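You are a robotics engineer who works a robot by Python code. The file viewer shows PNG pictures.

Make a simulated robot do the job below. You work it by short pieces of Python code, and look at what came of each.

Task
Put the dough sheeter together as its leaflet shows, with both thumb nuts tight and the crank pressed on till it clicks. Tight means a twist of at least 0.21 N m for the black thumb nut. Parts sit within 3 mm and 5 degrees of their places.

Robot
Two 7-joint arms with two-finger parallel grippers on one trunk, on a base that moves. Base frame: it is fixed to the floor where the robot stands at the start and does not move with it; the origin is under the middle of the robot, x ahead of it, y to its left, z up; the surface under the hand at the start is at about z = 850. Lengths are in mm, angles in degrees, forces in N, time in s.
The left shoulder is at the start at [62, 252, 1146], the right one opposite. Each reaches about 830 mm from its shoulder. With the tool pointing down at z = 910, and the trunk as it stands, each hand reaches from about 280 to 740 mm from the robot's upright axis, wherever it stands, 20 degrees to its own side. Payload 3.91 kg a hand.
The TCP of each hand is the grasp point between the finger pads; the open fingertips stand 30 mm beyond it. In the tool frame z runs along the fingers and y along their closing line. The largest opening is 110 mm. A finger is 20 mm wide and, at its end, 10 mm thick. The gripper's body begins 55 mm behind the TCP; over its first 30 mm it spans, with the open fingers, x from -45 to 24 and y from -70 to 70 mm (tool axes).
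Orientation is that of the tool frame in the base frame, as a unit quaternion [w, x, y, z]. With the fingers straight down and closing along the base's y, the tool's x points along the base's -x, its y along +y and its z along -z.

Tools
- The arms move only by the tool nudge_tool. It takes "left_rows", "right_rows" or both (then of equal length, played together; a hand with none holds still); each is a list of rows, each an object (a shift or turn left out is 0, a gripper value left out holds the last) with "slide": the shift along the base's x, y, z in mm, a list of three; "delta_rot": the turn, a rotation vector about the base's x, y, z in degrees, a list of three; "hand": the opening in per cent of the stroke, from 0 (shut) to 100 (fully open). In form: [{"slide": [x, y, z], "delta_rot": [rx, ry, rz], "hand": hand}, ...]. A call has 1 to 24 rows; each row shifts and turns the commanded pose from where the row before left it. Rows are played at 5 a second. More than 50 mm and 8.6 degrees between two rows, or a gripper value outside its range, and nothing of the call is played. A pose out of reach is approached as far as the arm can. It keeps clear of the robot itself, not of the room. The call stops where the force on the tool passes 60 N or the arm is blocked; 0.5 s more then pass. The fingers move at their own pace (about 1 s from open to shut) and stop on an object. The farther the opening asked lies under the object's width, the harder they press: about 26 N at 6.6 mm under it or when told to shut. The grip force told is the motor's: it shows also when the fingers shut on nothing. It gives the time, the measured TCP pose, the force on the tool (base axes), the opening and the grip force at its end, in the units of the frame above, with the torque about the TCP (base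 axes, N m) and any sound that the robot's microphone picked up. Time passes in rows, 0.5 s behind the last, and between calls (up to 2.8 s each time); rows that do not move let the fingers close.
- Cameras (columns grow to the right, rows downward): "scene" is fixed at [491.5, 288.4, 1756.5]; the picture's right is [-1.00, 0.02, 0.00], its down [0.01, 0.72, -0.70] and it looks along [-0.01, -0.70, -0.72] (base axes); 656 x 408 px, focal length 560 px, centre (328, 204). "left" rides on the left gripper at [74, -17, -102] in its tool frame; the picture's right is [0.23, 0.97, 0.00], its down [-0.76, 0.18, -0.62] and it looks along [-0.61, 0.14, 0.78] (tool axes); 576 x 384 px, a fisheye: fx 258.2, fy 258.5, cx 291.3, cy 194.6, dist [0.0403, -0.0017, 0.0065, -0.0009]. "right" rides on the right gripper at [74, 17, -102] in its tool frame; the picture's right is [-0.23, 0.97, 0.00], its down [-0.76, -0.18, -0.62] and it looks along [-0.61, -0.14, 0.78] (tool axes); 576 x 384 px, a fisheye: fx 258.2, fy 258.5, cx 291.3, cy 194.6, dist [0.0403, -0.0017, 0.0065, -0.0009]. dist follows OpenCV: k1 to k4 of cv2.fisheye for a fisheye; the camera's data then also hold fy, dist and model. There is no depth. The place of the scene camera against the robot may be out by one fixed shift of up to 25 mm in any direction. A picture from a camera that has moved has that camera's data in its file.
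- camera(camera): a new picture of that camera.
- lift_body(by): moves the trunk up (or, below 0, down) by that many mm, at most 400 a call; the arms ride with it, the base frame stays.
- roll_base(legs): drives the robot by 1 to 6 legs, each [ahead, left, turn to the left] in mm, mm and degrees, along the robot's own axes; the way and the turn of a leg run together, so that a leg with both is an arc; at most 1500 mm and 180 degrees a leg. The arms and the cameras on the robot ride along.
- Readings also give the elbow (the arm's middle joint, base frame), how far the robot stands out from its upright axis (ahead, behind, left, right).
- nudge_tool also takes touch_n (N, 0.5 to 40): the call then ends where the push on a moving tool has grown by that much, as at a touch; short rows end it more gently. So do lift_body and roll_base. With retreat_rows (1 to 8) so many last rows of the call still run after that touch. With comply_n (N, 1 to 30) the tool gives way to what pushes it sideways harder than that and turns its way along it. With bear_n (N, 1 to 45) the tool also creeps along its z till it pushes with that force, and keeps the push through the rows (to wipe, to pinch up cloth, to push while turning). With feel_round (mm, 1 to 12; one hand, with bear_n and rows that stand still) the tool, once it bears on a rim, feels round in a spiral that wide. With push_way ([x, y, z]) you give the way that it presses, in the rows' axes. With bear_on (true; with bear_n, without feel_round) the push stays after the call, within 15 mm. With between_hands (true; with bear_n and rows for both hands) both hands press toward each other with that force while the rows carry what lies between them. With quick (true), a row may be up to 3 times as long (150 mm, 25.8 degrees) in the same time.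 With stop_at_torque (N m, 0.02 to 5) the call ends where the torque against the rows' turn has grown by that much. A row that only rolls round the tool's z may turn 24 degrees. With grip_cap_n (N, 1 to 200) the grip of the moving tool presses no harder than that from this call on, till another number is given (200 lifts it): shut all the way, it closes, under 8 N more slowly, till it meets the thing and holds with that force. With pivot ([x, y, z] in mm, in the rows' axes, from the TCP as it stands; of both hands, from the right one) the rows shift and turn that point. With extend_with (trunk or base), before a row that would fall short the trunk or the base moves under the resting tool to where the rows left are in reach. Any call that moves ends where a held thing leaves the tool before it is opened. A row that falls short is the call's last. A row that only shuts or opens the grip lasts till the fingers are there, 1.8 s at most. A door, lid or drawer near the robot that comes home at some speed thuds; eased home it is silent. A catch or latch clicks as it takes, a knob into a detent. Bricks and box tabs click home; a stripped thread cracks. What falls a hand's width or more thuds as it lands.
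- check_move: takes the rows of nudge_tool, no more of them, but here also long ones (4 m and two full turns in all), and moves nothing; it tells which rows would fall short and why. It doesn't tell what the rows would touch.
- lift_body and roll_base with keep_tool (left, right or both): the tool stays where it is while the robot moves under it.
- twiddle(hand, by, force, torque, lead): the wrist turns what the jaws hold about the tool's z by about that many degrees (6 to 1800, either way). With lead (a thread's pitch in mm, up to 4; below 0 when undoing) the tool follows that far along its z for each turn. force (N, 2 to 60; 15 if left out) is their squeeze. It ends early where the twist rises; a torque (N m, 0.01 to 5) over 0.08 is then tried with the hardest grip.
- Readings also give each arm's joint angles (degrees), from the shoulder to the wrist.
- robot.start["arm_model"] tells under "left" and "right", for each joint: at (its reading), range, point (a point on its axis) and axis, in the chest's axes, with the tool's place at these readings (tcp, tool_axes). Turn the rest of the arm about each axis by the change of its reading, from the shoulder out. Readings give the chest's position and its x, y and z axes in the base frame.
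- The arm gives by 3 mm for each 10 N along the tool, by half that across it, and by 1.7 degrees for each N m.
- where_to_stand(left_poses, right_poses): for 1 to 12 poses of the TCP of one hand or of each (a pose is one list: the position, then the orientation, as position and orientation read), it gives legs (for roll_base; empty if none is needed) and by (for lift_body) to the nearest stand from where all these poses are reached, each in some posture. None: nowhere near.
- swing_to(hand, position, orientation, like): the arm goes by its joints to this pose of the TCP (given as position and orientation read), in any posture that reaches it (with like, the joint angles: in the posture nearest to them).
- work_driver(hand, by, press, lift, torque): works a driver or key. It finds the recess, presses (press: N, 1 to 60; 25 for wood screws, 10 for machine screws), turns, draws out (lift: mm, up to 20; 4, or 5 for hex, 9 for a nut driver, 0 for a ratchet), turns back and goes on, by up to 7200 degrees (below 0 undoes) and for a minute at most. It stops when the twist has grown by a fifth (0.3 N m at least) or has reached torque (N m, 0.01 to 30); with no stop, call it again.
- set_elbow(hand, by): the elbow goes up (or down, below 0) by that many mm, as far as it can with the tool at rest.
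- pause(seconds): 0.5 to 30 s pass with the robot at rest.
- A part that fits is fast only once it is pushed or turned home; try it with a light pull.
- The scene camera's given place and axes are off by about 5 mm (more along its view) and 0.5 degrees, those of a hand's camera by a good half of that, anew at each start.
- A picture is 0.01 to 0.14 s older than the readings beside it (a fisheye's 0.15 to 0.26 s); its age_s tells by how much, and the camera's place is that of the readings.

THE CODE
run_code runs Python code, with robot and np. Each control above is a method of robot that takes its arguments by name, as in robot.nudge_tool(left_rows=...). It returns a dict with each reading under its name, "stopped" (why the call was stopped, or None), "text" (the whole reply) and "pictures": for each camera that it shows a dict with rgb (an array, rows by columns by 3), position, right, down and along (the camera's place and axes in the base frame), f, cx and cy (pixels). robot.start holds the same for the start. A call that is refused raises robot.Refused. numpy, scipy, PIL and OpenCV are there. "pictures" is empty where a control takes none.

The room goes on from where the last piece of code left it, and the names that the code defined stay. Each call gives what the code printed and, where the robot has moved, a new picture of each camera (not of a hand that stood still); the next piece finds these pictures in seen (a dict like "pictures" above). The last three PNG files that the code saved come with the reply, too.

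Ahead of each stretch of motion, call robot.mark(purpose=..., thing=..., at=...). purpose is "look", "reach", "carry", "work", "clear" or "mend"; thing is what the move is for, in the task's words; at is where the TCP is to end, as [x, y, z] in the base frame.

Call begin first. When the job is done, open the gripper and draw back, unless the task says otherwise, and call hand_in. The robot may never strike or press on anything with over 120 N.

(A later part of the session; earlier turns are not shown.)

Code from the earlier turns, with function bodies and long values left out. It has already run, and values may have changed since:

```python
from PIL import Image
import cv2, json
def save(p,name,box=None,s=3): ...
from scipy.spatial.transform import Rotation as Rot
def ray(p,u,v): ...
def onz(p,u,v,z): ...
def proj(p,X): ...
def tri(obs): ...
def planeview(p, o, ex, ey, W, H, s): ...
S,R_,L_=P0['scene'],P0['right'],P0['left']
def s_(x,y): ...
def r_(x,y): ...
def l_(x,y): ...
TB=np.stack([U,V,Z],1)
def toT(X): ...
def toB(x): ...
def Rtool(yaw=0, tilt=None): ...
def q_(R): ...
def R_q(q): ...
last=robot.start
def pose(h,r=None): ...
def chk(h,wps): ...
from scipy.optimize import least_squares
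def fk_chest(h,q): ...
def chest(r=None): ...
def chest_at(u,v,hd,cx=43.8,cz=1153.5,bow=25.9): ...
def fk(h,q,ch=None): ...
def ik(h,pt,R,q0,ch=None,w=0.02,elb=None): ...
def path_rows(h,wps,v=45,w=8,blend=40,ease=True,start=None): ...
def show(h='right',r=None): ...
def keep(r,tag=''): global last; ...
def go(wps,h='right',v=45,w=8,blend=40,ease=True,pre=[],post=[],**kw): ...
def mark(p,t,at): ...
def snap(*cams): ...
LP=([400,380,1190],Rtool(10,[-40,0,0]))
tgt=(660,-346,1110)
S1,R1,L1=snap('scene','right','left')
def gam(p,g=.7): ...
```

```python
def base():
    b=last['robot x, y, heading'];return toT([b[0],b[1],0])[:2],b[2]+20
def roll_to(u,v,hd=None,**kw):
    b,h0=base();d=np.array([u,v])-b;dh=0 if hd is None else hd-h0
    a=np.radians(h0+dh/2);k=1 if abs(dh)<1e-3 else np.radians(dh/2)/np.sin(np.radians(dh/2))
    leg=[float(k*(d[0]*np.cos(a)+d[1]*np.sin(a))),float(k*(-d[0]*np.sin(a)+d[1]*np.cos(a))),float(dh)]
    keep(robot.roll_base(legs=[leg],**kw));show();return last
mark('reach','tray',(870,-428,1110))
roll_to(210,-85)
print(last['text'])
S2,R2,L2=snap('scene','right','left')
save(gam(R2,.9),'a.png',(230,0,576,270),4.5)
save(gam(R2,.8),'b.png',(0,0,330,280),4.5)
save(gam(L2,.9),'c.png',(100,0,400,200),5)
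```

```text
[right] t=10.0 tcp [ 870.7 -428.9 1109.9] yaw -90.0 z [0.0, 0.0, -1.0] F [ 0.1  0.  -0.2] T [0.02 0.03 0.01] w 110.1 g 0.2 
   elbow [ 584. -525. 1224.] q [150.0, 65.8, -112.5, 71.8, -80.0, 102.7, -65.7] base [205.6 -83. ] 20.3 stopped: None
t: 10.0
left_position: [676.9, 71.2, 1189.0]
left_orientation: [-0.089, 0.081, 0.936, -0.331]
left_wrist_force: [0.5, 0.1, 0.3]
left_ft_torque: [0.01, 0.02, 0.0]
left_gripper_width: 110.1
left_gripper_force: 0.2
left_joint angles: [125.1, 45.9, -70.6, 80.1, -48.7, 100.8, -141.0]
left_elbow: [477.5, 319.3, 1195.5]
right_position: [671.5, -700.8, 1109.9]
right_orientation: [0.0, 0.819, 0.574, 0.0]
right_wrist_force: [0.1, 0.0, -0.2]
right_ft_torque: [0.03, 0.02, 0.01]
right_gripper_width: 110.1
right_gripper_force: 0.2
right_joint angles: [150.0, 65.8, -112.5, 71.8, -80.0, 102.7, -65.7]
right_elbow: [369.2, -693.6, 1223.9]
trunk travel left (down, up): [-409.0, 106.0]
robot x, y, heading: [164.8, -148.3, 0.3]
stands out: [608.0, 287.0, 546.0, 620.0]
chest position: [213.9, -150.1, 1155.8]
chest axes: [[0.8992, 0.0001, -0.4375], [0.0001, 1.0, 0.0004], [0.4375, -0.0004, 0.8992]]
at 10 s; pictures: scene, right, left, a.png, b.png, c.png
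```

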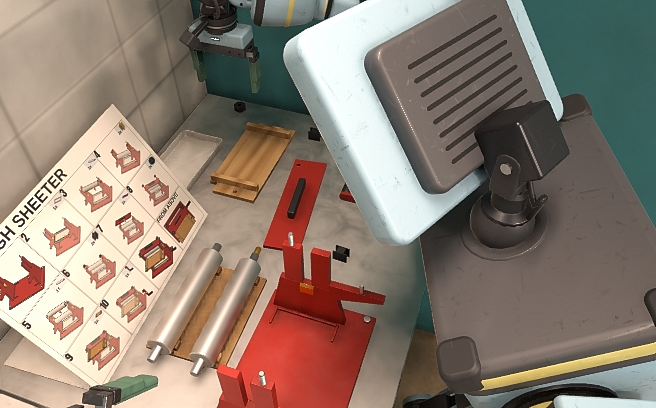

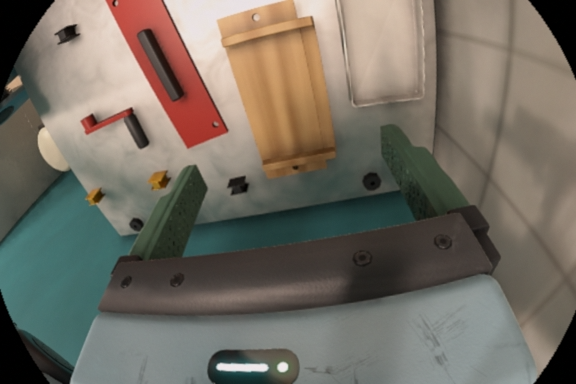

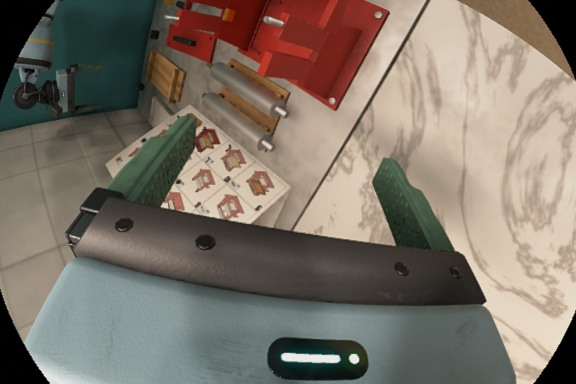

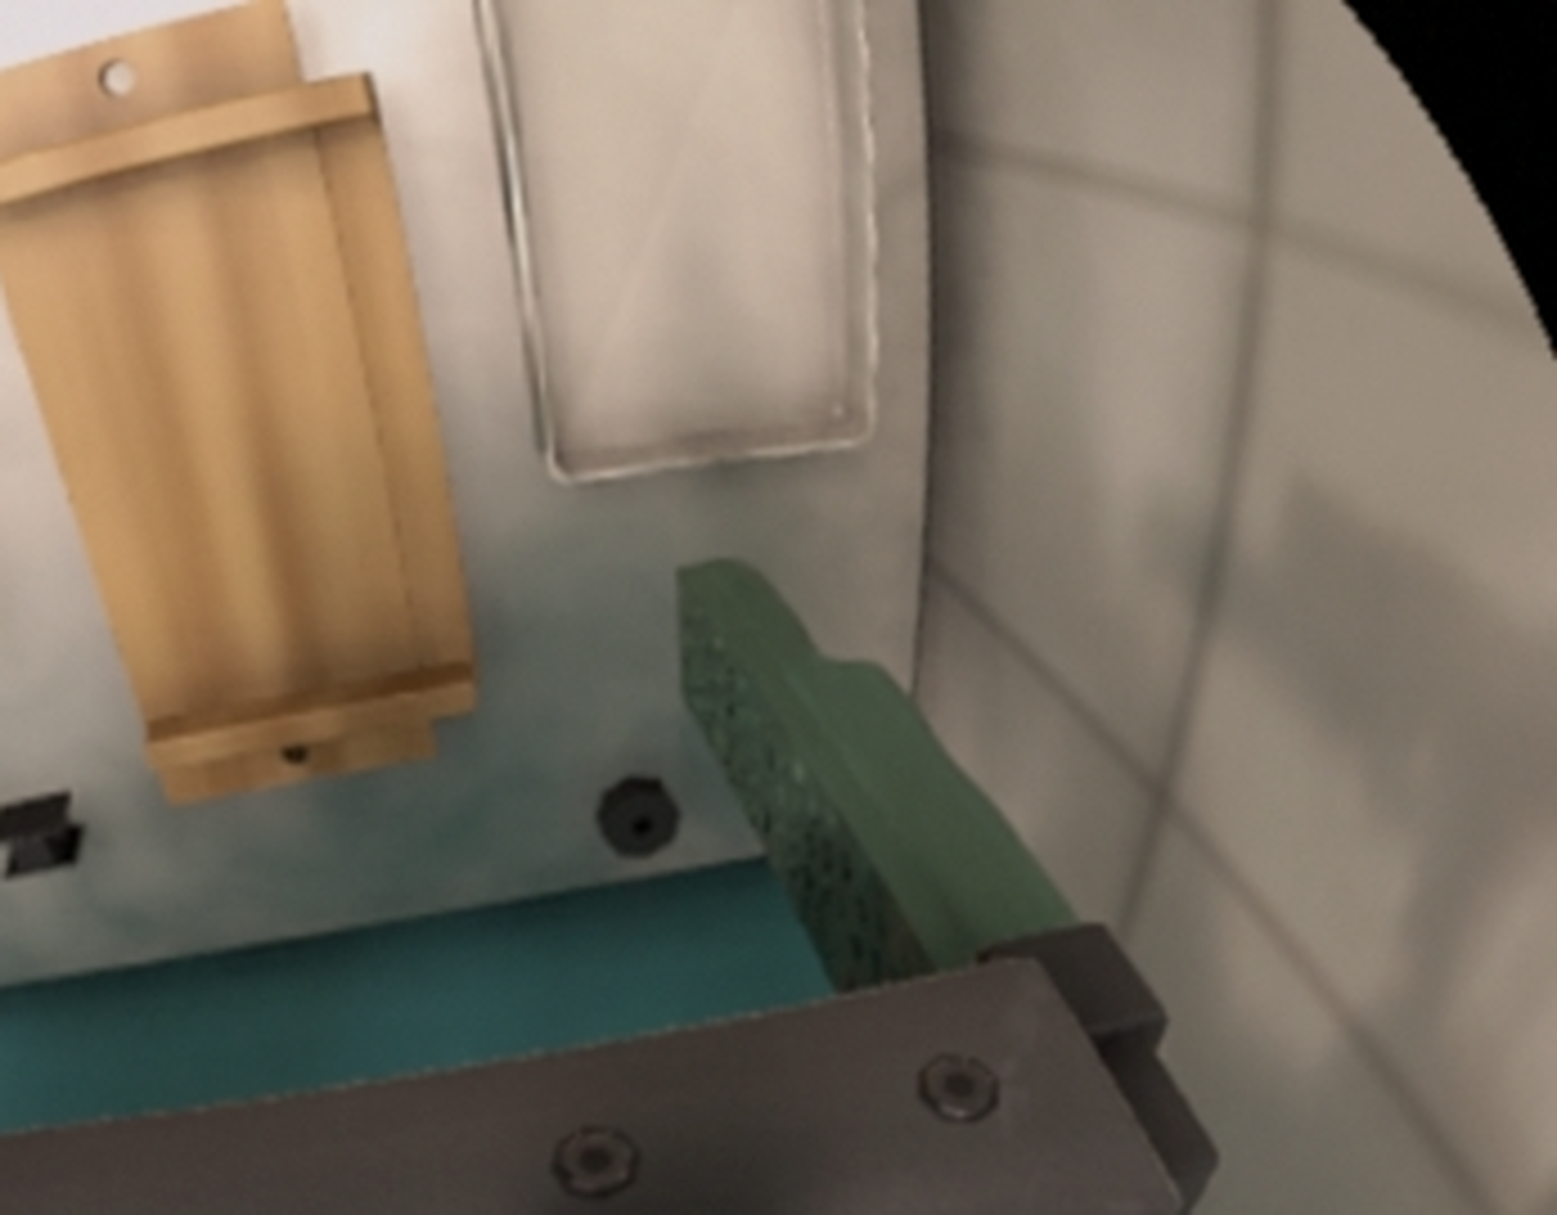

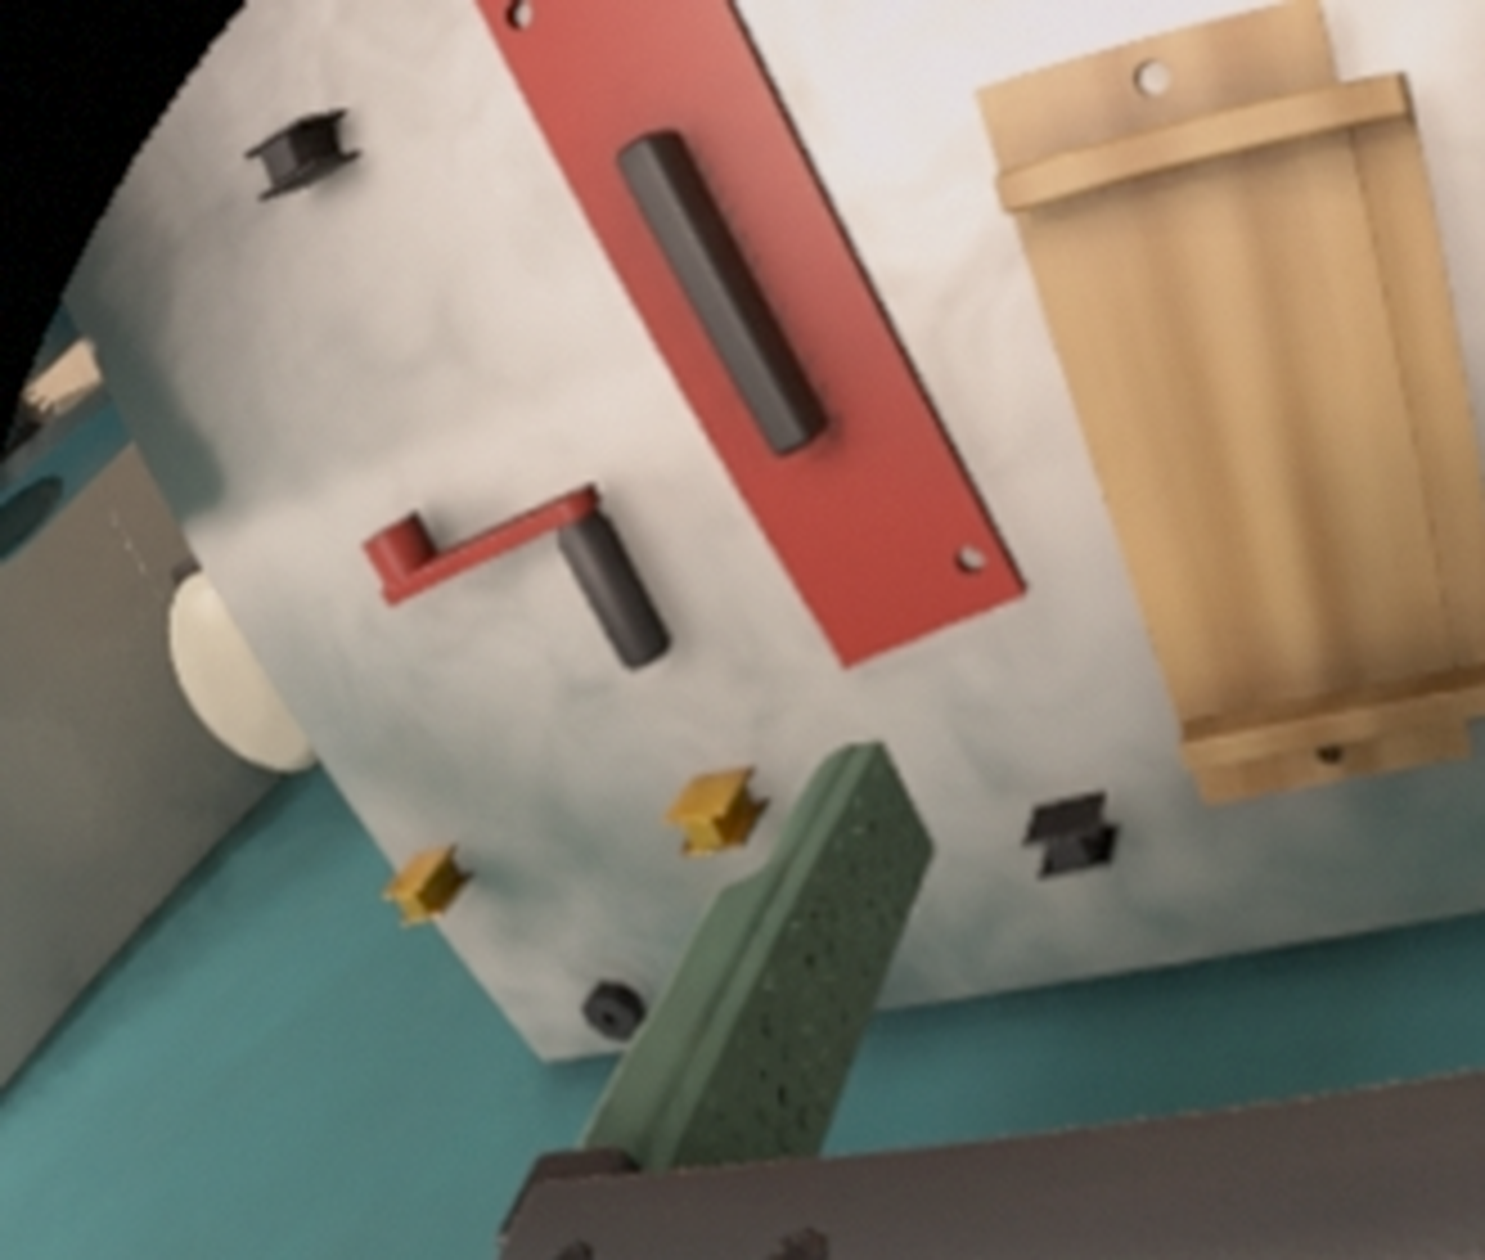

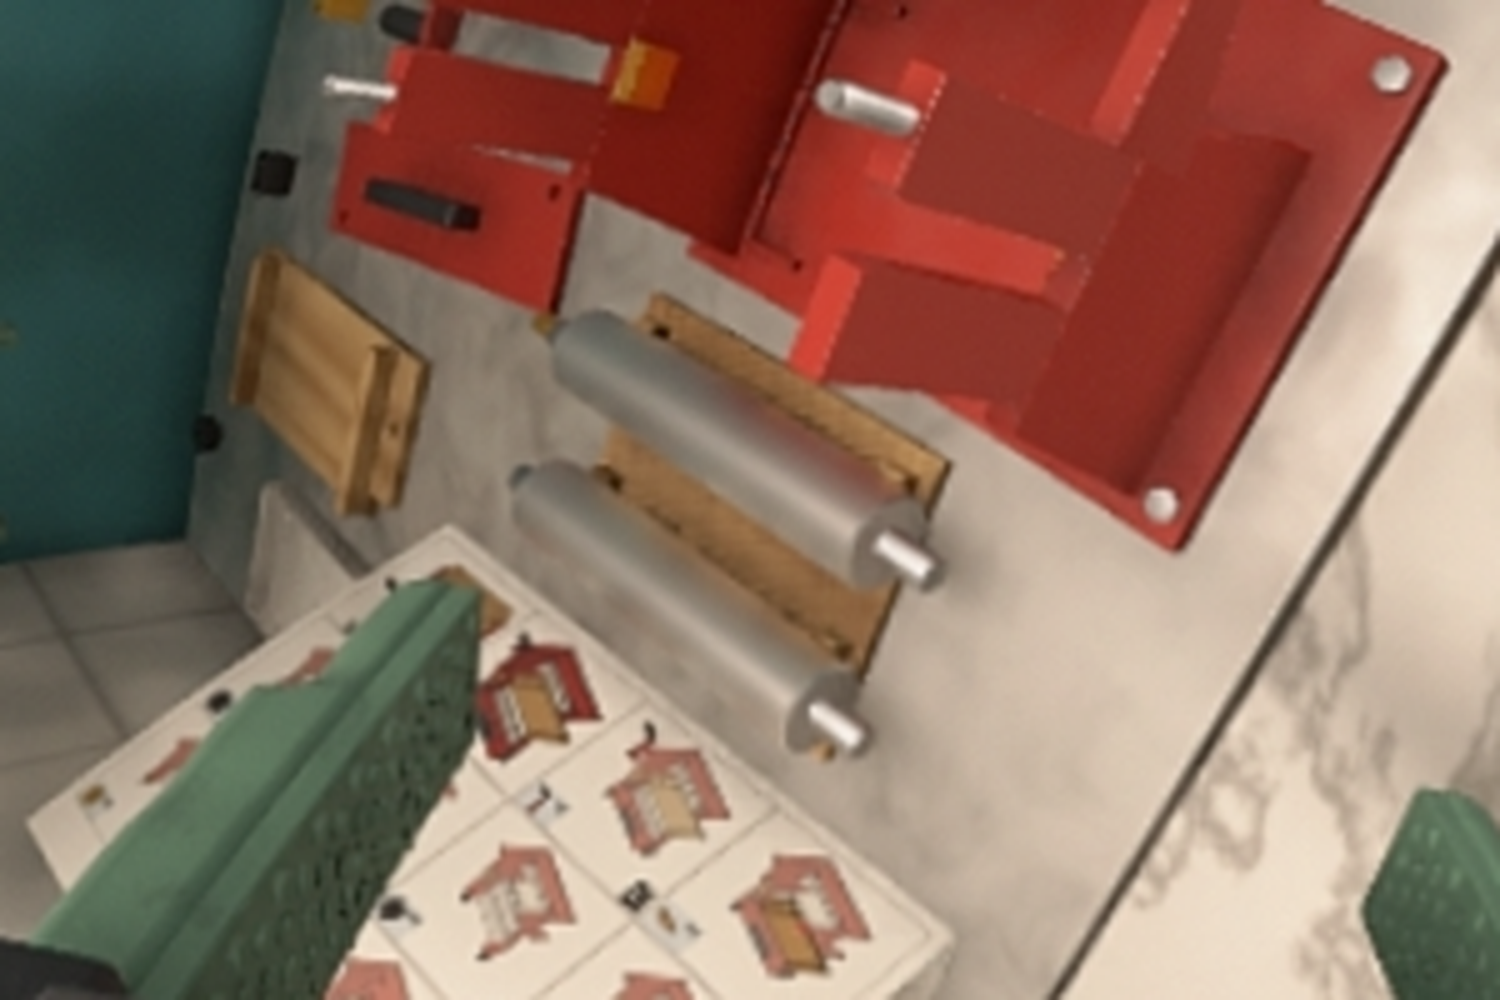

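```python
def mk(p,x0,y0,s):return lambda X,Y:(p,x0+X/s-.5,y0+Y/s-.5)
sa,sb,sc,sd=mk(S1,205,220,7),mk(S1,250,110,7),mk(S1,150,85,9),mk(S1,295,110,9)
r0,l0=mk(R_,60,40,3.5),mk(L_,0,0,4)
r1a,r1b,l1a,l1b=mk(R1,0,0,4.5),mk(R1,260,0,5),mk(L1,100,0,4),mk(L1,120,20,8)
r2a,r2b,l2=mk(R2,230,0,4.5),mk(R2,0,0,4.5),mk(L2,100,0,5)
OBS={
'plate hole R':[sb(340,385),r1b(502,726),r2b(969,560),l0(54,336),l2(343,217)],
'plate hole L':[r0(683,487),l0(319,351),r1b(80,24),r2b(519,14),l2(554,190)],
'plate FR':[sb(321,344),r1b(550,767),r2b(1023,593),l2(331,227),l0(36,343)],
'plate NR':[sb(539,375),r1b(328,832),r2b(846,668),r0(345,478),l2(349,127)],
'plate FL':[sb(93,945),r0(717,560),l2(550,312)],
'wood hole L':[sc(764,958),r1b(807,267),r2b(1152,78),l0(184,547),r0(562,661),l2(394,429)],
'wood NL':[sc(930,1043),r1b(636,239),r2b(977,91),r0(575,617),l2(422,361)],
'wood NR':[sc(1311,410),r1b(664,980),r2b(1207,805),r0(277,582)],
'wood ear FL':[sc(562,947),r1b(960,214)],
'rail near in':[sc(975,895),r1b(679,387),r2b(1006,212)],
'rail far in':[sc(562,787),r1b(1040,351),r2b(1407,109)],
'near nut':[sd(1167,302),r1a(1059,1091),r2b(609,1018),r0(119,214)],
'far nut':[sc(806,179),r1b(1058,993),r2a(641,825)],
'tab FR':[sb(1490,268),r1a(930,1132),r2b(546,1061),r0(73,76)],
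'tab BR':[sc(517,76),r1b(1224,997),l1b(62,948),l2(187,538)],
'brass2':[sd(617,378),r1b(124,1012),r2b(700,833)],
'brass1':[sd(1298,535),r2b(408,905),r0(216,128)],
'black near':[sa(950,211),r1a(892,126),r2b(281,159)],
'black far':[sd(180,183),r1b(529,1030),r2b(1068,853)],
'bolt NR':[sa(1136,690),r0(927,246),l0(611,101),l1b(766,243)],
'bolt NL':[r0(1328,322),l1b(1366,617),l2(1390,73)],
'bolt FL':[l1b(1132,1152),l2(1160,503)],
'stud R':[sa(598,98),r0(953,680),l0(277,566),l1b(97,676),l2(328,86)],
'stud L':[sa(396,1073),l0(928,760),l2(830,96)],
'pin R':[sa(1098,462),r0(991,366),l0(482,176),l1b(447,266)],
'pin L':[r0(1396,428),l0(1062,481),l1b(937,620)],
'RF in front':[sa(864,252),l0(355,377),l1b(216,452),r0(993,540)],
'RF in back':[sa(742,228),l0(345,458),l1b(208,556),r0(982,590)],
'RF out front':[sa(881,217),l0(331,368),r0(968,538),l1b(199,445)],
'RF out back':[sa(763,192),l0(319,447),r0(957,588),l1b(188,545)],
'LB out back':[sa(82,1055),l1b(585,1197),l2(818,380),l0(881,847)],
'LB out front':[sa(226,1104),l1b(611,1072),l2(862,266),l0(907,793)],
'LB in back':[sa(110,1009),l1b(556,1170),l2(787,364),l0(854,836)],
'LB in front':[sa(249,1055),l1b(582,1050),l2(829,254),l0(877,783)],
'guide RB':[sa(457,715),l0(614,460),l1b(740,780),l2(797,262)],
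'guide RF':[sa(887,848),l0(693,249),l1b(840,447),l2(902,10)],
'tray NR':[sc(645,486),r1b(1087,692),r2a(560,479)],
'tray FR':[sc(320,407),r1b(1302,667),r2a(868,438)],
'roller1 L':[mk(S1,130,80,4)(257,1175),l2(932,573),l1b(880,1212)],
'roller2 L':[mk(S1,130,80,4)(85,1117),l2(859,739),l1b(825,1400)],
'socket':[sb(899,712),l1b(388,168)],
}
FING={'right':[(r2a(678,570),1,1),(r2a(683,692),-1,1),(r2b(881,742),1,-1),(r2b(934,848),-1,-1)],
      'left':[(l2(478,588),1,-1),(l2(478,712),-1,-1),(l2(1421,790),1,1),(l2(1363,908),-1,1)]}
CAL={c:np.zeros(6) for c in('scene','right','left')}
def cor(p,cal=None):
    c=(cal or CAL)[p['cam']];M=np.stack([p['right'],p['down'],p['along']],1)
    M2=M@Rot.from_rotvec(c[3:],degrees=True).as_matrix()
    q=dict(p);q['position']=TB.T@(p['position']+M@c[:3]);M2=TB.T@M2
    q['right'],q['down'],q['along']=M2.T;return q   # in bench axes
def T3(obs):return tri([(cor(p),u,v) for p,u,v in obs])
def OZ(o,z):return onz(cor(o[0]),o[1],o[2],z).round(1)
def OP(o,ax,val):
    p=cor(o[0]);d=ray(p,o[1],o[2]);return (p['position']+d*(val-p['position'][ax])/d[ax]).round(1)
def BA(verbose=True):
    global CAL,PT
    names=list(OBS);X0=np.concatenate([T3(OBS[n])[0] for n in names])
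    views={}
    for i,n in enumerate(names):
        for p,u,v in OBS[n]:views.setdefault(id(p),[p,[],[]]);views[id(p)][1].append(i);views[id(p)][2].append((u,v))
    def f(x):
        cal={c:x[6*i:6*i+6] for i,c in enumerate(('scene','right','left'))};a,zt=x[18:20];X=x[20:].reshape(-1,3);e=[]
        for p,ii,uv in views.values():e.append(((proj(cor(p,cal),X[ii])-np.array(uv))/.5).ravel())
        for h,L in FING.items():
            for (p,u,v),sx,sy in L:
                e.append((proj(cor(p,cal),toT(p['tcp']+p['R'].apply([sx*a,sy*55,zt])))-[u,v])/.8)
        e+=[x[:3]/15,x[3:6]/.5,x[6:9]/2.5,x[9:12]/.3,x[12:15]/2.5,x[15:18]/.3,[(a-9.5)/1,(zt-30)/.7]]
        return np.concatenate(e)
    s=least_squares(f,np.concatenate([CAL['scene'],CAL['right'],CAL['left'],[9.5,30],X0]),loss='soft_l1')
    CAL={c:s.x[6*i:6*i+6] for i,c in enumerate(('scene','right','left'))};PT=dict(zip(names,s.x[20:].reshape(-1,3)))
    print(CAL,s.x[18:20],'rms',np.sqrt(np.mean(s.fun**2)),s.fun[-36:-20])
    if verbose:
        for n in names:print(n,PT[n].round(1),[round(float(np.linalg.norm(proj(cor(p),PT[n])-[u,v])),1) for p,u,v in OBS[n]])
BA()
```

```text
{'scene': array([ 1.45, -0.41, 12.06, -0.4 ,  0.18, -0.16]), 'right': array([ 1.86,  0.56, -2.86, -0.06,  0.07, -0.53]), 'left': array([ 1.28,  5.45,  0.07,  0.13, -0.07, -0.21])} [ 9.1  24.68] rms 1.1526044169499392 [-2.39  0.28 -2.27  0.96  0.43 -1.97 -0.05 -2.52  2.62  2.77  1.17  6.8  -2.73  0.65 -2.5   0.75]
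plate hole R [ 745.2 -474.3  863.1] [0.0, 0.7, 0.6, 0.2, 0.8]
plate hole L [ 664.8 -251.5  861.5] [0.3, 0.6, 1.0, 0.3, 0.7]
plate FR [ 758.8 -491.9  862.6] [0.1, 0.6, 1.2, 0.5, 0.9]
plate NR [ 685. -501.  863.] [0.5, 1.0, 0.5, 0.3, 2.0]
plate FL [ 727.4 -225.2  859.5] [0.2, 0.2, 0.3]
wood hole L [ 846.4 -343.8  864.6] [0.4, 0.4, 0.0, 0.2, 0.1, 0.5]
wood NL [ 797.  -332.2  862.3] [0.2, 0.3, 0.2, 0.4, 0.3]
wood NR [ 797.4 -587.1  866.1] [0.5, 0.6, 0.8, 0.3]
wood ear FL [ 896.2 -331.2  863.9] [0.3, 0.2]
rail near in [ 799.5 -369.1  880.1] [0.6, 0.9, 0.3]
rail far in [ 912.  -367.8  882.6] [0.4, 0.2, 0.2]
near nut [ 481.4 -634.2  875.3] [0.5, 0.4, 0.9, 0.6]
far nut [ 966.2 -621.9  879.2] [0.6, 0.1, 0.2]
tab FR [ 392.  -671.   855.9] [0.6, 1.1, 0.4, 0.7]
tab BR [1087.2 -671.1  855.7] [0.1, 0.4, 0.6, 0.1]
brass2 [ 607.7 -540.6  888.4] [0.2, 0.7, 1.0]
brass1 [ 427.  -538.1  887.8] [0.7, 0.1, 0.5]
black near [ 565.3 -251.9  877.9] [1.7, 1.2, 0.3]
black far [ 744.5 -587.4  880.1] [0.4, 0.6, 0.9]
bolt NR [ 475.5 -122.7  865.9] [0.1, 0.0, 0.2, 0.3]
bolt NL [475.2 147.1 863.5] [0.2, 0.5, 0.5]
bolt FL [648.5 145.  859.9] [0.5, 0.4]
stud R [ 608.7 -103.7 1072.8] [0.3, 0.9, 0.2, 0.9, 0.5]
stud L [ 556.1  130.7 1072.4] [0.1, 0.6, 0.3]
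pin R [ 486.1 -103.4  988.2] [0.1, 0.3, 0.2, 0.4]
pin L [485.  130.7 988.6] [1.8, 0.9, 0.2]
RF in front [ 542.3  -98.2 1048.4] [0.7, 0.5, 1.5, 0.6]
RF in back [ 571.5  -96.2 1048.6] [0.3, 1.0, 1.2, 0.5]
RF out front [ 542.7 -109.4 1048.5] [0.4, 1.4, 0.6, 0.8]
RF out back [ 571.1 -107.9 1049.1] [0.2, 1.8, 0.4, 0.3]
LB out back [ 621.7  136.6 1047.7] [0.5, 0.7, 0.3, 0.4]
LB out front [ 592.1  135.  1046.2] [0.3, 2.2, 0.1, 1.1]
LB in back [ 621.5  126.  1048.7] [0.6, 0.6, 0.8, 0.3]
LB in front [ 593.   123.9 1046.5] [1.0, 1.8, 0.3, 1.5]
guide RB [639.8 -58.2 865.2] [0.2, 0.2, 0.4, 0.2]
guide RF [521.9 -58.8 863.8] [0.3, 0.3, 0.8, 0.2]
tray NR [ 948.  -485.1  878.8] [0.2, 0.3, 0.1]
tray FR [1048.9 -486.   878.8] [0.7, 0.7, 0.5]
roller1 L [714.4  84.2 884.6] [0.1, 0.5, 1.3]
roller2 L [796.6  83.  881.6] [0.3, 0.1, 0.8]
socket [ 527.3 -388.7  865.2] [0.2, 0.3]
at 10 s; pictures: none, as the robot has not moved
```

```python
F0=FING;FING={}
BA()
for h,L in F0.items():
    for (p,u,v),sx,sy in L:
        for pp in (cor(p),cor(p,{h:np.zeros(6)})):
            o=p['R'].inv().apply(toB(pp['position'])-p['tcp']);d=p['R'].inv().apply(toB(ray(pp,u,v)))
            print(h,sx,sy,o,o+d*(sy*55-o[1])/d[1],end=' | ')
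        print()
save(gam(R2,.7),'a.png',(110,110,480,280),4)
save(gam(S2,.6),'b.png',(165,0,290,110),10)
save(gam(L2,.6),'c.png',(0,50,125,130),10)
```

```text
{'scene': array([10.25, -1.16, 12.32, -0.41, -0.21, -0.42]), 'right': array([ 2.72,  1.03, -4.  ,  0.04,  0.05, -0.79]), 'left': array([ 2.14, -0.27, -3.96, -0.15,  0.07, -0.61])} [ 9.5 30. ] rms 0.7496728866452844 [-1.1   2.61 -0.51 -0.15 -0.72  1.78 -1.16 -0.26 -0.74  0.84  0.53  1.3   0.11  0.42 -0.    0.15]
plate hole R [ 745.6 -473.5  864.1] [0.0, 0.4, 0.3, 0.5, 0.8]
plate hole L [ 664.  -251.2  862.8] [0.2, 0.1, 0.3, 0.3, 0.3]
plate FR [ 759.4 -490.9  863.6] [0.0, 0.3, 0.9, 0.4, 1.3]
plate NR [ 685.6 -500.6  864.2] [0.5, 0.5, 0.3, 0.2, 2.0]
plate FL [ 725.5 -224.4  861.1] [0.1, 0.2, 0.3]
wood hole L [ 846.2 -342.7  865.4] [0.2, 0.4, 0.2, 0.6, 0.1, 0.3]
wood NL [ 796.8 -331.2  863.2] [0.1, 0.4, 0.5, 0.3, 0.2]
wood NR [ 798.4 -586.1  866.8] [0.4, 0.3, 0.5, 0.2]
wood ear FL [ 895.5 -329.3  865.4] [0.1, 0.1]
rail near in [ 799.5 -368.3  881.1] [0.7, 0.4, 0.2]
rail far in [ 912.2 -366.6  882.8] [0.3, 0.4, 0.3]
near nut [ 482.5 -634.5  876.5] [0.3, 0.2, 0.7, 0.6]
far nut [ 967.4 -620.4  879.5] [0.5, 0.4, 0.1]
tab FR [ 393.3 -671.8  857.7] [0.4, 0.7, 0.4, 0.4]
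tab BR [1089.7 -669.1  855.3] [0.1, 0.1, 0.1, 0.1]
brass2 [ 608.5 -540.2  889.5] [0.3, 0.5, 0.7]
brass1 [ 427.5 -538.8  889.5] [0.7, 0.1, 0.7]
black near [ 565.  -251.8  879.7] [1.1, 0.7, 0.2]
black far [ 745.5 -586.3  880.9] [0.5, 0.5, 0.5]
bolt NR [ 473.1 -123.4  867.9] [0.1, 0.3, 0.1, 0.3]
bolt NL [471.  145.6 865.1] [0.4, 0.4, 0.1]
bolt FL [643.4 145.2 861.6] [0.0, 0.0]
stud R [ 605.3 -104.  1074.2] [0.3, 0.5, 0.4, 0.3, 0.7]
stud L [ 551.2  129.2 1073.3] [0.2, 0.8, 0.5]
pin R [ 483.2 -104.   990.1] [0.0, 0.9, 0.8, 0.6]
pin L [481.  129.3 988.8] [1.0, 0.4, 0.1]
RF in front [ 538.6  -98.6 1050.3] [1.0, 0.5, 0.7, 0.2]
RF in back [ 568.1  -96.3 1050.6] [0.3, 0.2, 1.0, 0.2]
RF out front [ 539.5 -109.6 1050.4] [0.5, 0.8, 0.1, 0.3]
RF out back [ 568.4 -107.9 1050.9] [0.4, 0.7, 0.2, 0.3]
LB out back [ 617.   135.9 1048.7] [0.5, 0.6, 0.0, 0.3]
LB out front [ 587.2  133.9 1047.1] [0.4, 1.4, 0.2, 1.0]
LB in back [ 617.2  125.2 1049.3] [0.8, 0.3, 0.4, 0.1]
LB in front [ 588.2  122.6 1047.2] [1.0, 1.0, 0.3, 1.4]
guide RB [636.9 -58.6 866.3] [0.1, 0.1, 0.6, 0.4]
guide RF [518.9 -60.  865.1] [0.4, 0.3, 0.6, 0.4]
tray NR [ 948.8 -483.8  878.9] [0.2, 0.1, 0.2]
tray FR [1049.9 -484.5  878.5] [0.5, 0.3, 0.3]
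roller1 L [710.5  83.9 885. ] [0.1, 0.2, 0.7]
roller2 L [792.9  83.3 881.7] [0.3, 0.2, 0.2]
socket [ 527.2 -389.4  866.1] [0.0, 0.1]
right 1 1 [  73.73   21.32 -106.87] [13.09 55.   16.67] | right 1 1 [  72.7    18.29 -103.1 ] [ 6.31 55.   30.2 ] | 
right -1 1 [  73.73   21.32 -106.87] [-3.6  55.   16.42] | right -1 1 [  72.7    18.29 -103.1 ] [-12.23  55.    30.65] | 
right 1 -1 [  73.73   21.32 -106.87] [  8.21 -55.    23.59] | right 1 -1 [  72.7    18.29 -103.1 ] [ 10.12 -55.    22.98] | 
right -1 -1 [  73.73   21.32 -106.87] [-10.68 -55.    23.84] | right -1 -1 [  72.7    18.29 -103.1 ] [ -7.85 -55.    22.82] | 
left 1 -1 [  77.7   -15.75 -106.25] [ 18.9  -55.    19.08] | left 1 -1 [  74.61  -17.23 -103.32] [ 18.72 -55.    17.95] | 
left -1 -1 [  77.7   -15.75 -106.25] [  2.48 -55.    21.25] | left -1 -1 [  74.61  -17.23 -103.32] [  3.14 -55.    19.67] | 
left 1 1 [  77.7   -15.75 -106.25] [17.24 55.   23.5 ] | left 1 1 [  74.61  -17.23 -103.32] [12.82 55.   28.86] | 
left -1 1 [  77.7   -15.75 -106.25] [-0.68 55.   23.33] | left -1 1 [  74.61  -17.23 -103.32] [-5.64 55.   29.07] |
at 10 s; pictures: a.png, b.png, c.png
```

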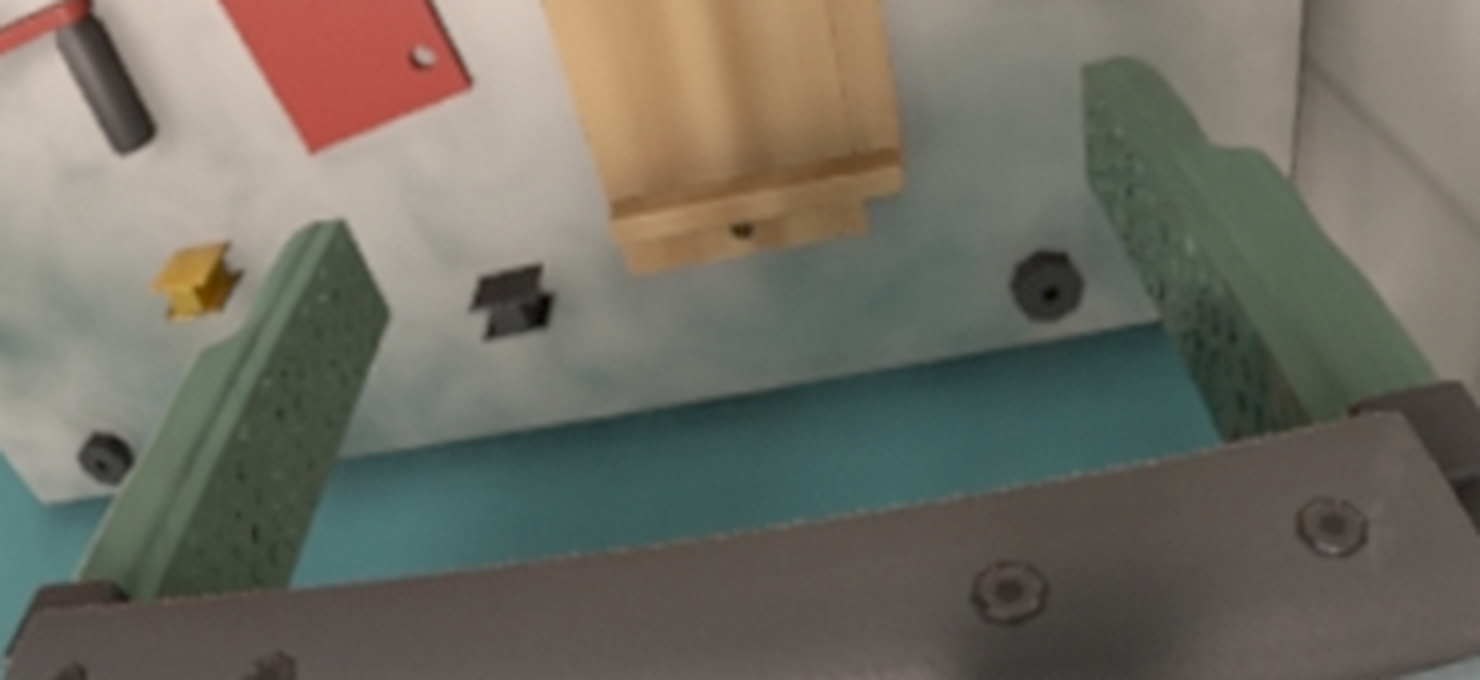

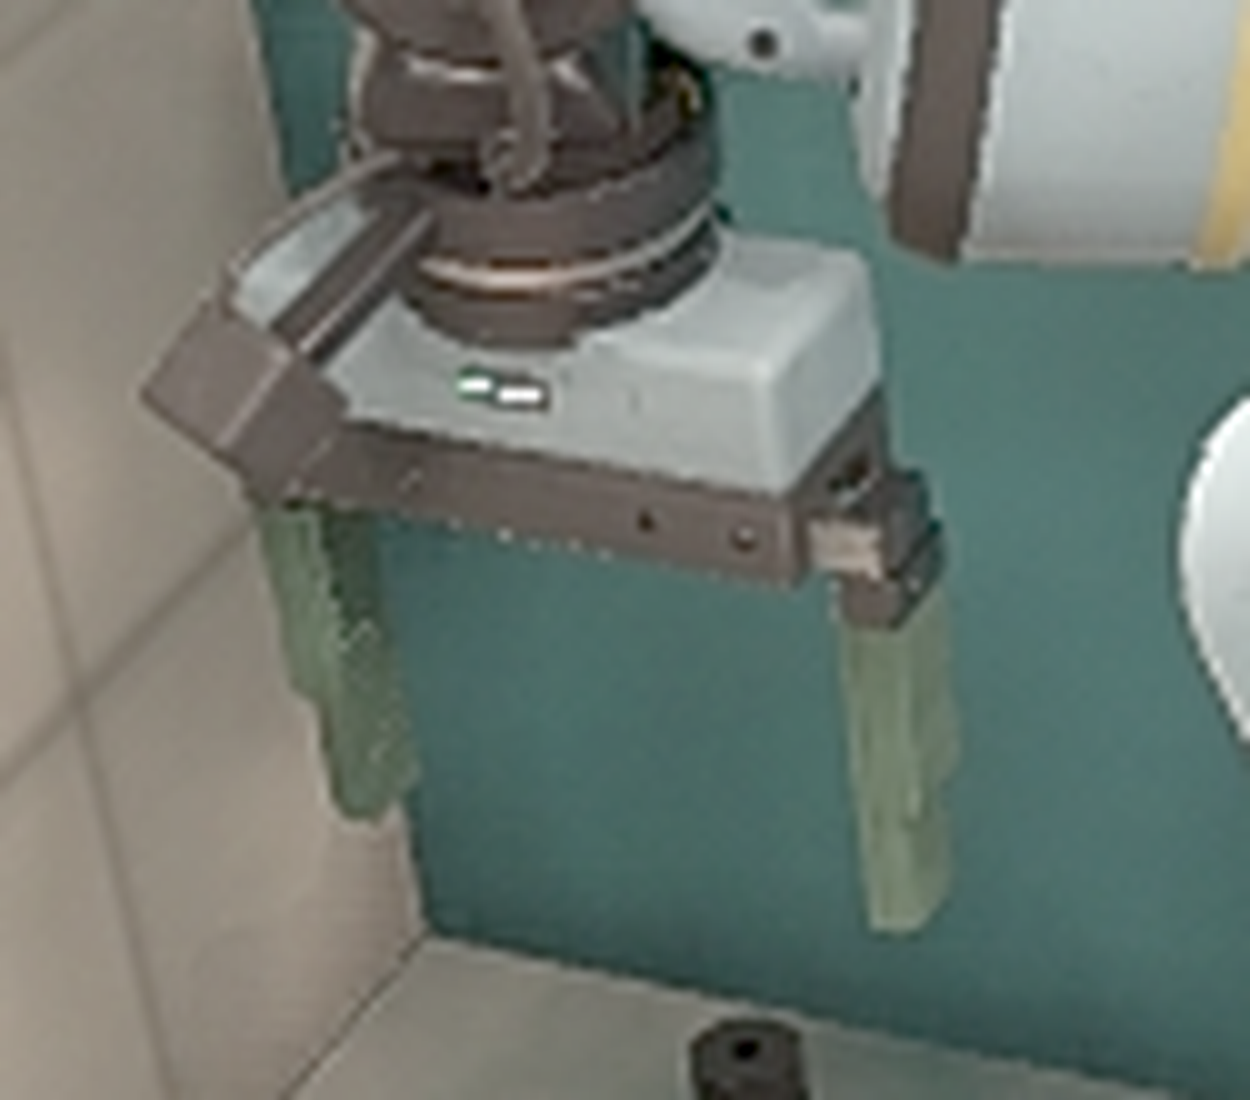

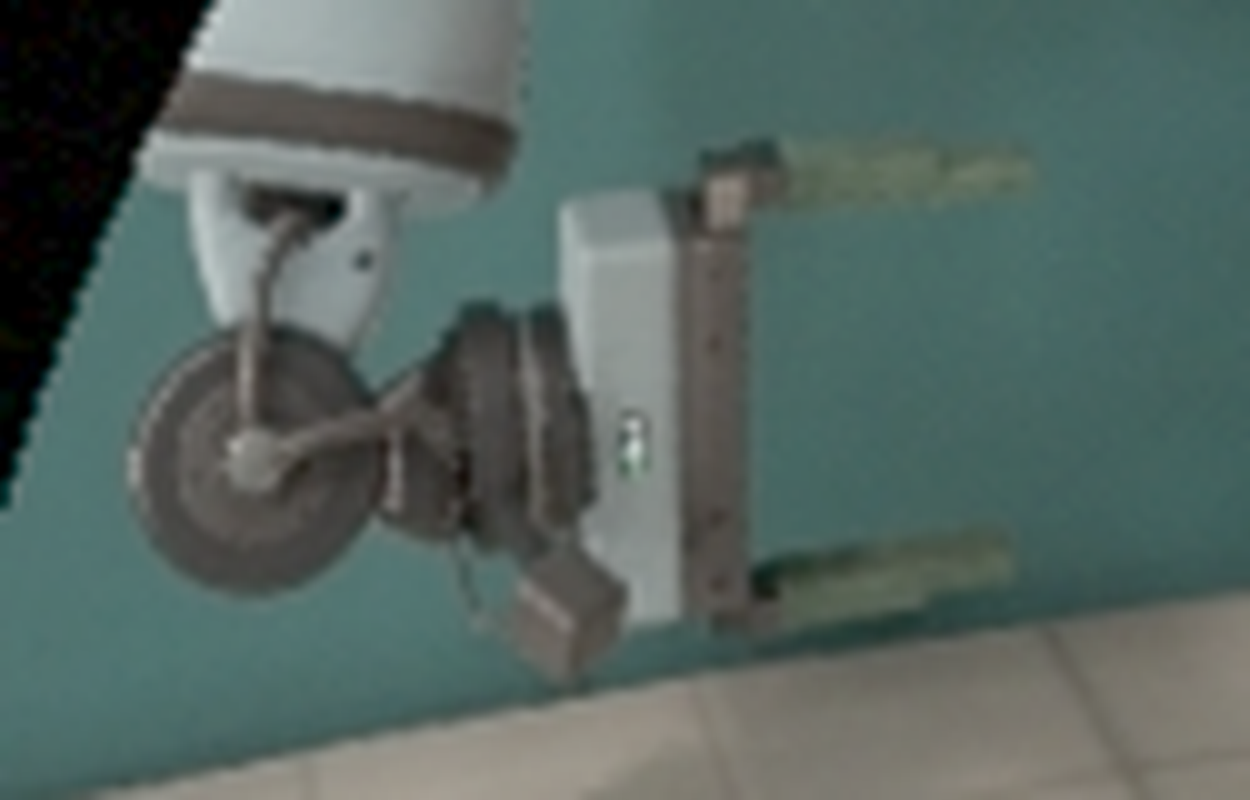

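```python
np.set_printoptions(precision=4)
for p in (R_,R1,R2,L_,L1,L2):
    Ri=p['R'].inv()
    print(p['cam'],Ri.apply(p['position']-p['tcp']),Ri.apply(p['right']),Ri.apply(p['down']),Ri.apply(p['along']))
np.set_printoptions(precision=2)
r=robot.camera(camera='right');print(r['text'])
```

```text
right [  73.4291   14.4532 -103.3   ] [-0.2248  0.9745  0.0011] [-0.7623 -0.1751 -0.6232] [-0.607  -0.1409  0.7821]
right [  70.7564   17.6147 -104.9   ] [-0.2255  0.9742 -0.0024] [-0.762  -0.1779 -0.6227] [-0.6071 -0.1387  0.7825]
right [  72.7039   18.2908 -103.1   ] [-0.2265  0.9741  0.    ] [-0.7614 -0.1771 -0.6235] [-0.6073 -0.1412  0.7818]
left [  72.4  -17.  -103.3] [0.2267 0.974  0.0001] [-0.7624  0.1775 -0.6223] [-0.6061  0.141   0.7828]
left [  75.0923  -16.2597 -102.7474] [ 0.2261  0.9741 -0.0015] [-0.7623  0.1759 -0.6229] [-0.6064  0.1421  0.7823]
left [  74.6145  -17.2312 -103.32  ] [0.2249 0.9744 0.0003] [-0.7616  0.176  -0.6237] [-0.6077  0.1401  0.7817]
taken
at 10 s; pictures: none, as the robot has not moved
```

```python
from scipy.sparse import lil_matrix
def orth(M):u,_,vt=np.linalg.svd(M);return u@vt
MOUNT={'right':(np.array([74,17,-102.]),orth(np.array([[-.2255,.9742,0],[-.762,-.1765,-.623],[-.607,-.1405,.7822]]).T)),
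       'left':(np.array([74,-17,-102.]),orth(np.array([[.2255,.9742,0],[-.762,.1765,-.623],[-.607,.1405,.7822]]).T))}
CAMS=('scene','right','left')
CAL={c:np.zeros(7) for c in CAMS}
def cor(p,cal=None,dv=None):
    c=(cal or CAL)[p['cam']]
    if p['cam']=='scene':
        M=orth(np.stack([p['right'],p['down'],p['along']],1));o=p['position']
    else:
        dv=p.get('dv',np.zeros(6)) if dv is None else dv
        Rm=(Rot.from_rotvec(dv[3:],degrees=True)*p['R']).as_matrix();M=Rm@MOUNT[p['cam']][1];o=p['tcp']+dv[:3]+Rm@MOUNT[p['cam']][0]
    M2=TB.T@M@Rot.from_rotvec(c[3:6],degrees=True).as_matrix()
    q=dict(p);q['position']=TB.T@(o+M@c[:3]);q['right'],q['down'],q['along']=M2.T
    q['f']=p['f']*(1+c[6]/100)
    if 'fy' in p:q['fy']=p['fy']*(1+c[6]/100)
    return q
def toolpt(p,x,dv=None):
    dv=p.get('dv',np.zeros(6)) if dv is None else dv
    return toT(p['tcp']+dv[:3]+(Rot.from_rotvec(dv[3:],degrees=True)*p['R']).apply(x))
FING=F0;EXTRA=lambda P:[]
def BA(verbose=True,fs=.3):
    global CAL,PT
    names=list(OBS);X0=np.concatenate([T3(OBS[n])[0] for n in names])
    views={}
    for i,n in enumerate(names):
        for p,u,v in OBS[n]:views.setdefault(id(p),[p,[],[]]);views[id(p)][1].append(i);views[id(p)][2].append((u,v))
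    views=list(views.values());nv=len(views);o=23+6*nv
    def f(x):
        cal={c:x[7*i:7*i+7] for i,c in enumerate(CAMS)};a,zt=x[21:23];D=x[23:o].reshape(-1,6);X=x[o:].reshape(-1,3);e=[]
        for h,L in FING.items():
            pc=cor(L[0][0][0],cal)
            for (p,u,v),sx,sy in L:e.append((proj(pc,toolpt(p,[sx*a,sy*55,zt]))-[u,v])/.7)
        for (p,ii,uv),d in zip(views,D):e.append(((proj(cor(p,cal,d),X[ii])-np.array(uv))/.4).ravel())
        e+=[x[:7]/[15,15,15,.5,.5,.5,fs],x[7:14]/[3,3,6,.35,.35,.35,fs],x[14:21]/[3,3,6,.35,.35,.35,fs],[(a-9.5)/1,(zt-30)/.7],(D/[.4,.4,.4,.08,.08,.08]).ravel(),EXTRA(dict(zip(names,X)))]
        return np.concatenate(e)
    s=least_squares(f,np.concatenate([CAL[c] for c in CAMS]+[[9.5,30],np.zeros(6*nv),X0]),loss='soft_l1',f_scale=1.5,max_nfev=25)
    CAL={c:s.x[7*i:7*i+7] for i,c in enumerate(CAMS)};PT=dict(zip(names,s.x[o:].reshape(-1,3)))
    for v,d in zip(views,s.x[23:o].reshape(-1,6)):v[0]['dv']=d
    print(CAL,s.x[21:23],'rms',np.sqrt(np.mean(s.fun**2)),'fingers',s.fun[:16]);print(s.x[23:o].reshape(-1,6))
    if verbose:
        for n in names:print(n,PT[n].round(1),[round(float(np.linalg.norm(proj(cor(p),PT[n])-[u,v])),1) for p,u,v in OBS[n]])
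import time;t0=time.time();BA(fs=1);print(time.time()-t0)
```

```text
{'scene': array([ 1.15,  0.82, 23.8 , -0.59,  0.24,  0.1 , -0.58]), 'right': array([ 3.44, -0.49,  1.44, -0.04, -0.23, -0.04, -0.06]), 'left': array([-0.04,  3.74,  4.58, -0.03,  0.19, -0.  , -0.33])} [ 8.92 28.04] rms 0.8386974390497149 fingers [-0.34 -0.11  0.01  0.36  0.39  0.01  0.02 -1.11  1.15  0.84 -0.44  5.56 -0.42 -0.97 -0.21 -0.99]
[[ 0.   -0.    0.    0.    0.    0.  ]
 [ 0.38  0.12 -0.25  0.05 -0.07 -0.04]
 [-0.29 -0.09  0.15 -0.02  0.11  0.02]
 [ 0.07 -0.94 -0.01 -0.02 -0.04  0.03]
 [-1.26  0.21 -0.08 -0.04 -0.02 -0.13]
 [ 0.17 -0.04  0.34  0.   -0.01  0.02]
 [ 0.28  0.41 -0.11  0.12  0.01  0.  ]]
plate hole R [ 743.5 -473.6  856.7] [0.0, 0.5, 0.1, 0.2, 0.5]
plate hole L [ 665.  -250.3  855.9] [0.2, 0.2, 0.2, 0.2, 0.2]
plate FR [ 757.  -491.3  856.1] [0.1, 0.3, 0.5, 0.3, 0.7]
plate NR [ 683.  -500.2  856.5] [0.4, 0.2, 0.1, 0.1, 1.8]
plate FL [ 725.9 -224.1  855.3] [0.1, 0.3, 0.5]
wood hole L [ 845.9 -344.1  858.2] [0.2, 0.4, 0.1, 0.1, 0.3, 0.0]
wood NL [ 796.5 -332.   856.2] [0.1, 0.5, 0.4, 0.3, 0.3]
wood NR [ 794.9 -587.8  858.7] [0.3, 0.3, 0.2, 0.4]
wood ear FL [ 895.2 -331.4  858.4] [0.1, 0.1]
rail near in [ 798.8 -369.1  873.7] [0.5, 0.4, 0.2]
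rail far in [ 911.7 -368.9  875.5] [0.2, 0.3, 0.2]
near nut [ 478.  -631.3  868.6] [0.1, 0.2, 0.2, 0.4]
far nut [ 964.8 -625.7  870.6] [0.2, 0.5, 0.2]
tab FR [ 388.3 -667.5  849.8] [0.2, 0.4, 0.3, 0.3]
tab BR [1086.9 -675.5  846.4] [0.1, 0.2, 0.3, 0.3]
brass2 [ 605.5 -538.4  882.2] [0.3, 0.3, 0.3]
brass1 [ 424.4 -535.   882.3] [0.9, 0.1, 1.0]
black near [ 566.5 -249.8  873.1] [0.7, 0.4, 0.1]
black far [ 741.9 -586.9  873.3] [0.5, 0.5, 0.1]
bolt NR [ 475.3 -119.9  863.5] [0.1, 0.1, 0.2, 0.3]
bolt NL [476.5 148.3 863.1] [0.3, 0.2, 0.1]
bolt FL [647.  147.1 861.5] [0.1, 0.0]
stud R [ 607.7 -102.9 1068.7] [0.2, 0.3, 0.2, 0.6, 0.3]
stud L [ 556.2  130.  1069. ] [0.2, 0.9, 0.5]
pin R [ 485.8 -101.2  985.4] [0.2, 0.6, 0.8, 0.5]
pin L [485.8 131.  986. ] [0.9, 0.1, 0.5]
RF in front [ 541.3  -96.8 1045.1] [0.8, 0.5, 0.5, 0.0]
RF in back [ 570.8  -94.8 1045.2] [0.2, 0.3, 0.6, 0.1]
RF out front [ 542.1 -107.7 1045. ] [0.4, 0.8, 0.3, 0.5]
RF out back [ 570.9 -106.3 1045.5] [0.7, 0.7, 0.3, 0.2]
LB out back [ 621.4  136.1 1044.9] [0.5, 0.1, 0.1, 0.3]
LB out front [ 591.8  134.6 1043.6] [0.3, 1.4, 0.0, 0.6]
LB in back [ 621.3  125.5 1045.6] [0.6, 0.2, 0.4, 0.1]
LB in front [ 592.6  123.7 1043.9] [0.9, 1.0, 0.3, 1.0]
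guide RB [639.  -56.7 862.3] [0.3, 0.2, 0.5, 0.4]
guide RF [521.5 -56.9 861.3] [0.4, 0.4, 0.1, 0.3]
tray NR [ 947.3 -487.4  870.7] [0.2, 0.1, 0.2]
tray FR [1049.4 -489.7  869.9] [0.8, 0.4, 0.4]
roller1 L [713.3  84.8 883.1] [0.1, 0.3, 0.7]
roller2 L [795.1  83.4 879.9] [0.4, 0.4, 0.2]
socket [ 526.3 -385.   861.1] [0.2, 0.3]
2.9628944396972656
at 10 s; pictures: none, as the robot has not moved
```

```python
FING['left']=[FING['left'][i] for i in (0,2,3)]
def view(p,c,W,H,s,ex=(0,-1,0),ey=(-1,0,0),g=.8,tick=10,pts=[],lines=[]):
    """rectified view in bench axes about centre c"""
    c=np.array(c,float);ex=np.array(ex,float);ey=np.array(ey,float);o=c-ex*W/2-ey*H/2;q=cor(p)
    q['rgb']=gam(p,g);im=planeview(q,o,ex,ey,W,H,s).copy()
    ia=np.argmax(abs(ex));ib=np.argmax(abs(ey))
    def rng(a,b):a,b=sorted((a,b));return np.arange(np.ceil(a/tick)*tick,b,tick)
    As=rng(o[ia],o[ia]+ex[ia]*W);Bs=rng(o[ib],o[ib]+ey[ib]*H)
    for a in As:
        x=int(round((a-o[ia])/ex[ia]*s));cv2.putText(im,'%d'%a,(x-14,12),0,.4,(0,0,255))
        for b in Bs:
            y=int(round((b-o[ib])/ey[ib]*s));cv2.drawMarker(im,(x,y),(0,120,255),cv2.MARKER_CROSS,5,1)
    for b in Bs:cv2.putText(im,'%d'%b,(0,int((b-o[ib])/ey[ib]*s)+4),0,.4,(0,0,255))
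    n=np.cross(ex,ey)
    def px(X):
        d=np.array(X,float)-q['position'];Y=q['position']+d*((c-q['position'])@n)/(d@n);return (int(round((Y-o)@ex*s)),int(round((Y-o)@ey*s)))
    for X in pts:cv2.drawMarker(im,px(X),(0,255,0),cv2.MARKER_TILTED_CROSS,9,1)
    for L in lines:cv2.polylines(im,[np.array([px(X) for X in L])],False,(0,255,0),1,cv2.LINE_AA)
    return im
def out(name,ims,ax=1):Image.fromarray(np.concatenate(ims,ax) if isinstance(ims,list) else ims).save(name)
out('a.png',[view(p,(1000,-390,870),240,130,5) for p in (R1,R2)],0)
out('b.png',[view(p,(580,14,861),260,140,5) for p in (L_,S1)],0)
```

```text
at 10 s; pictures: a.png, b.png
```

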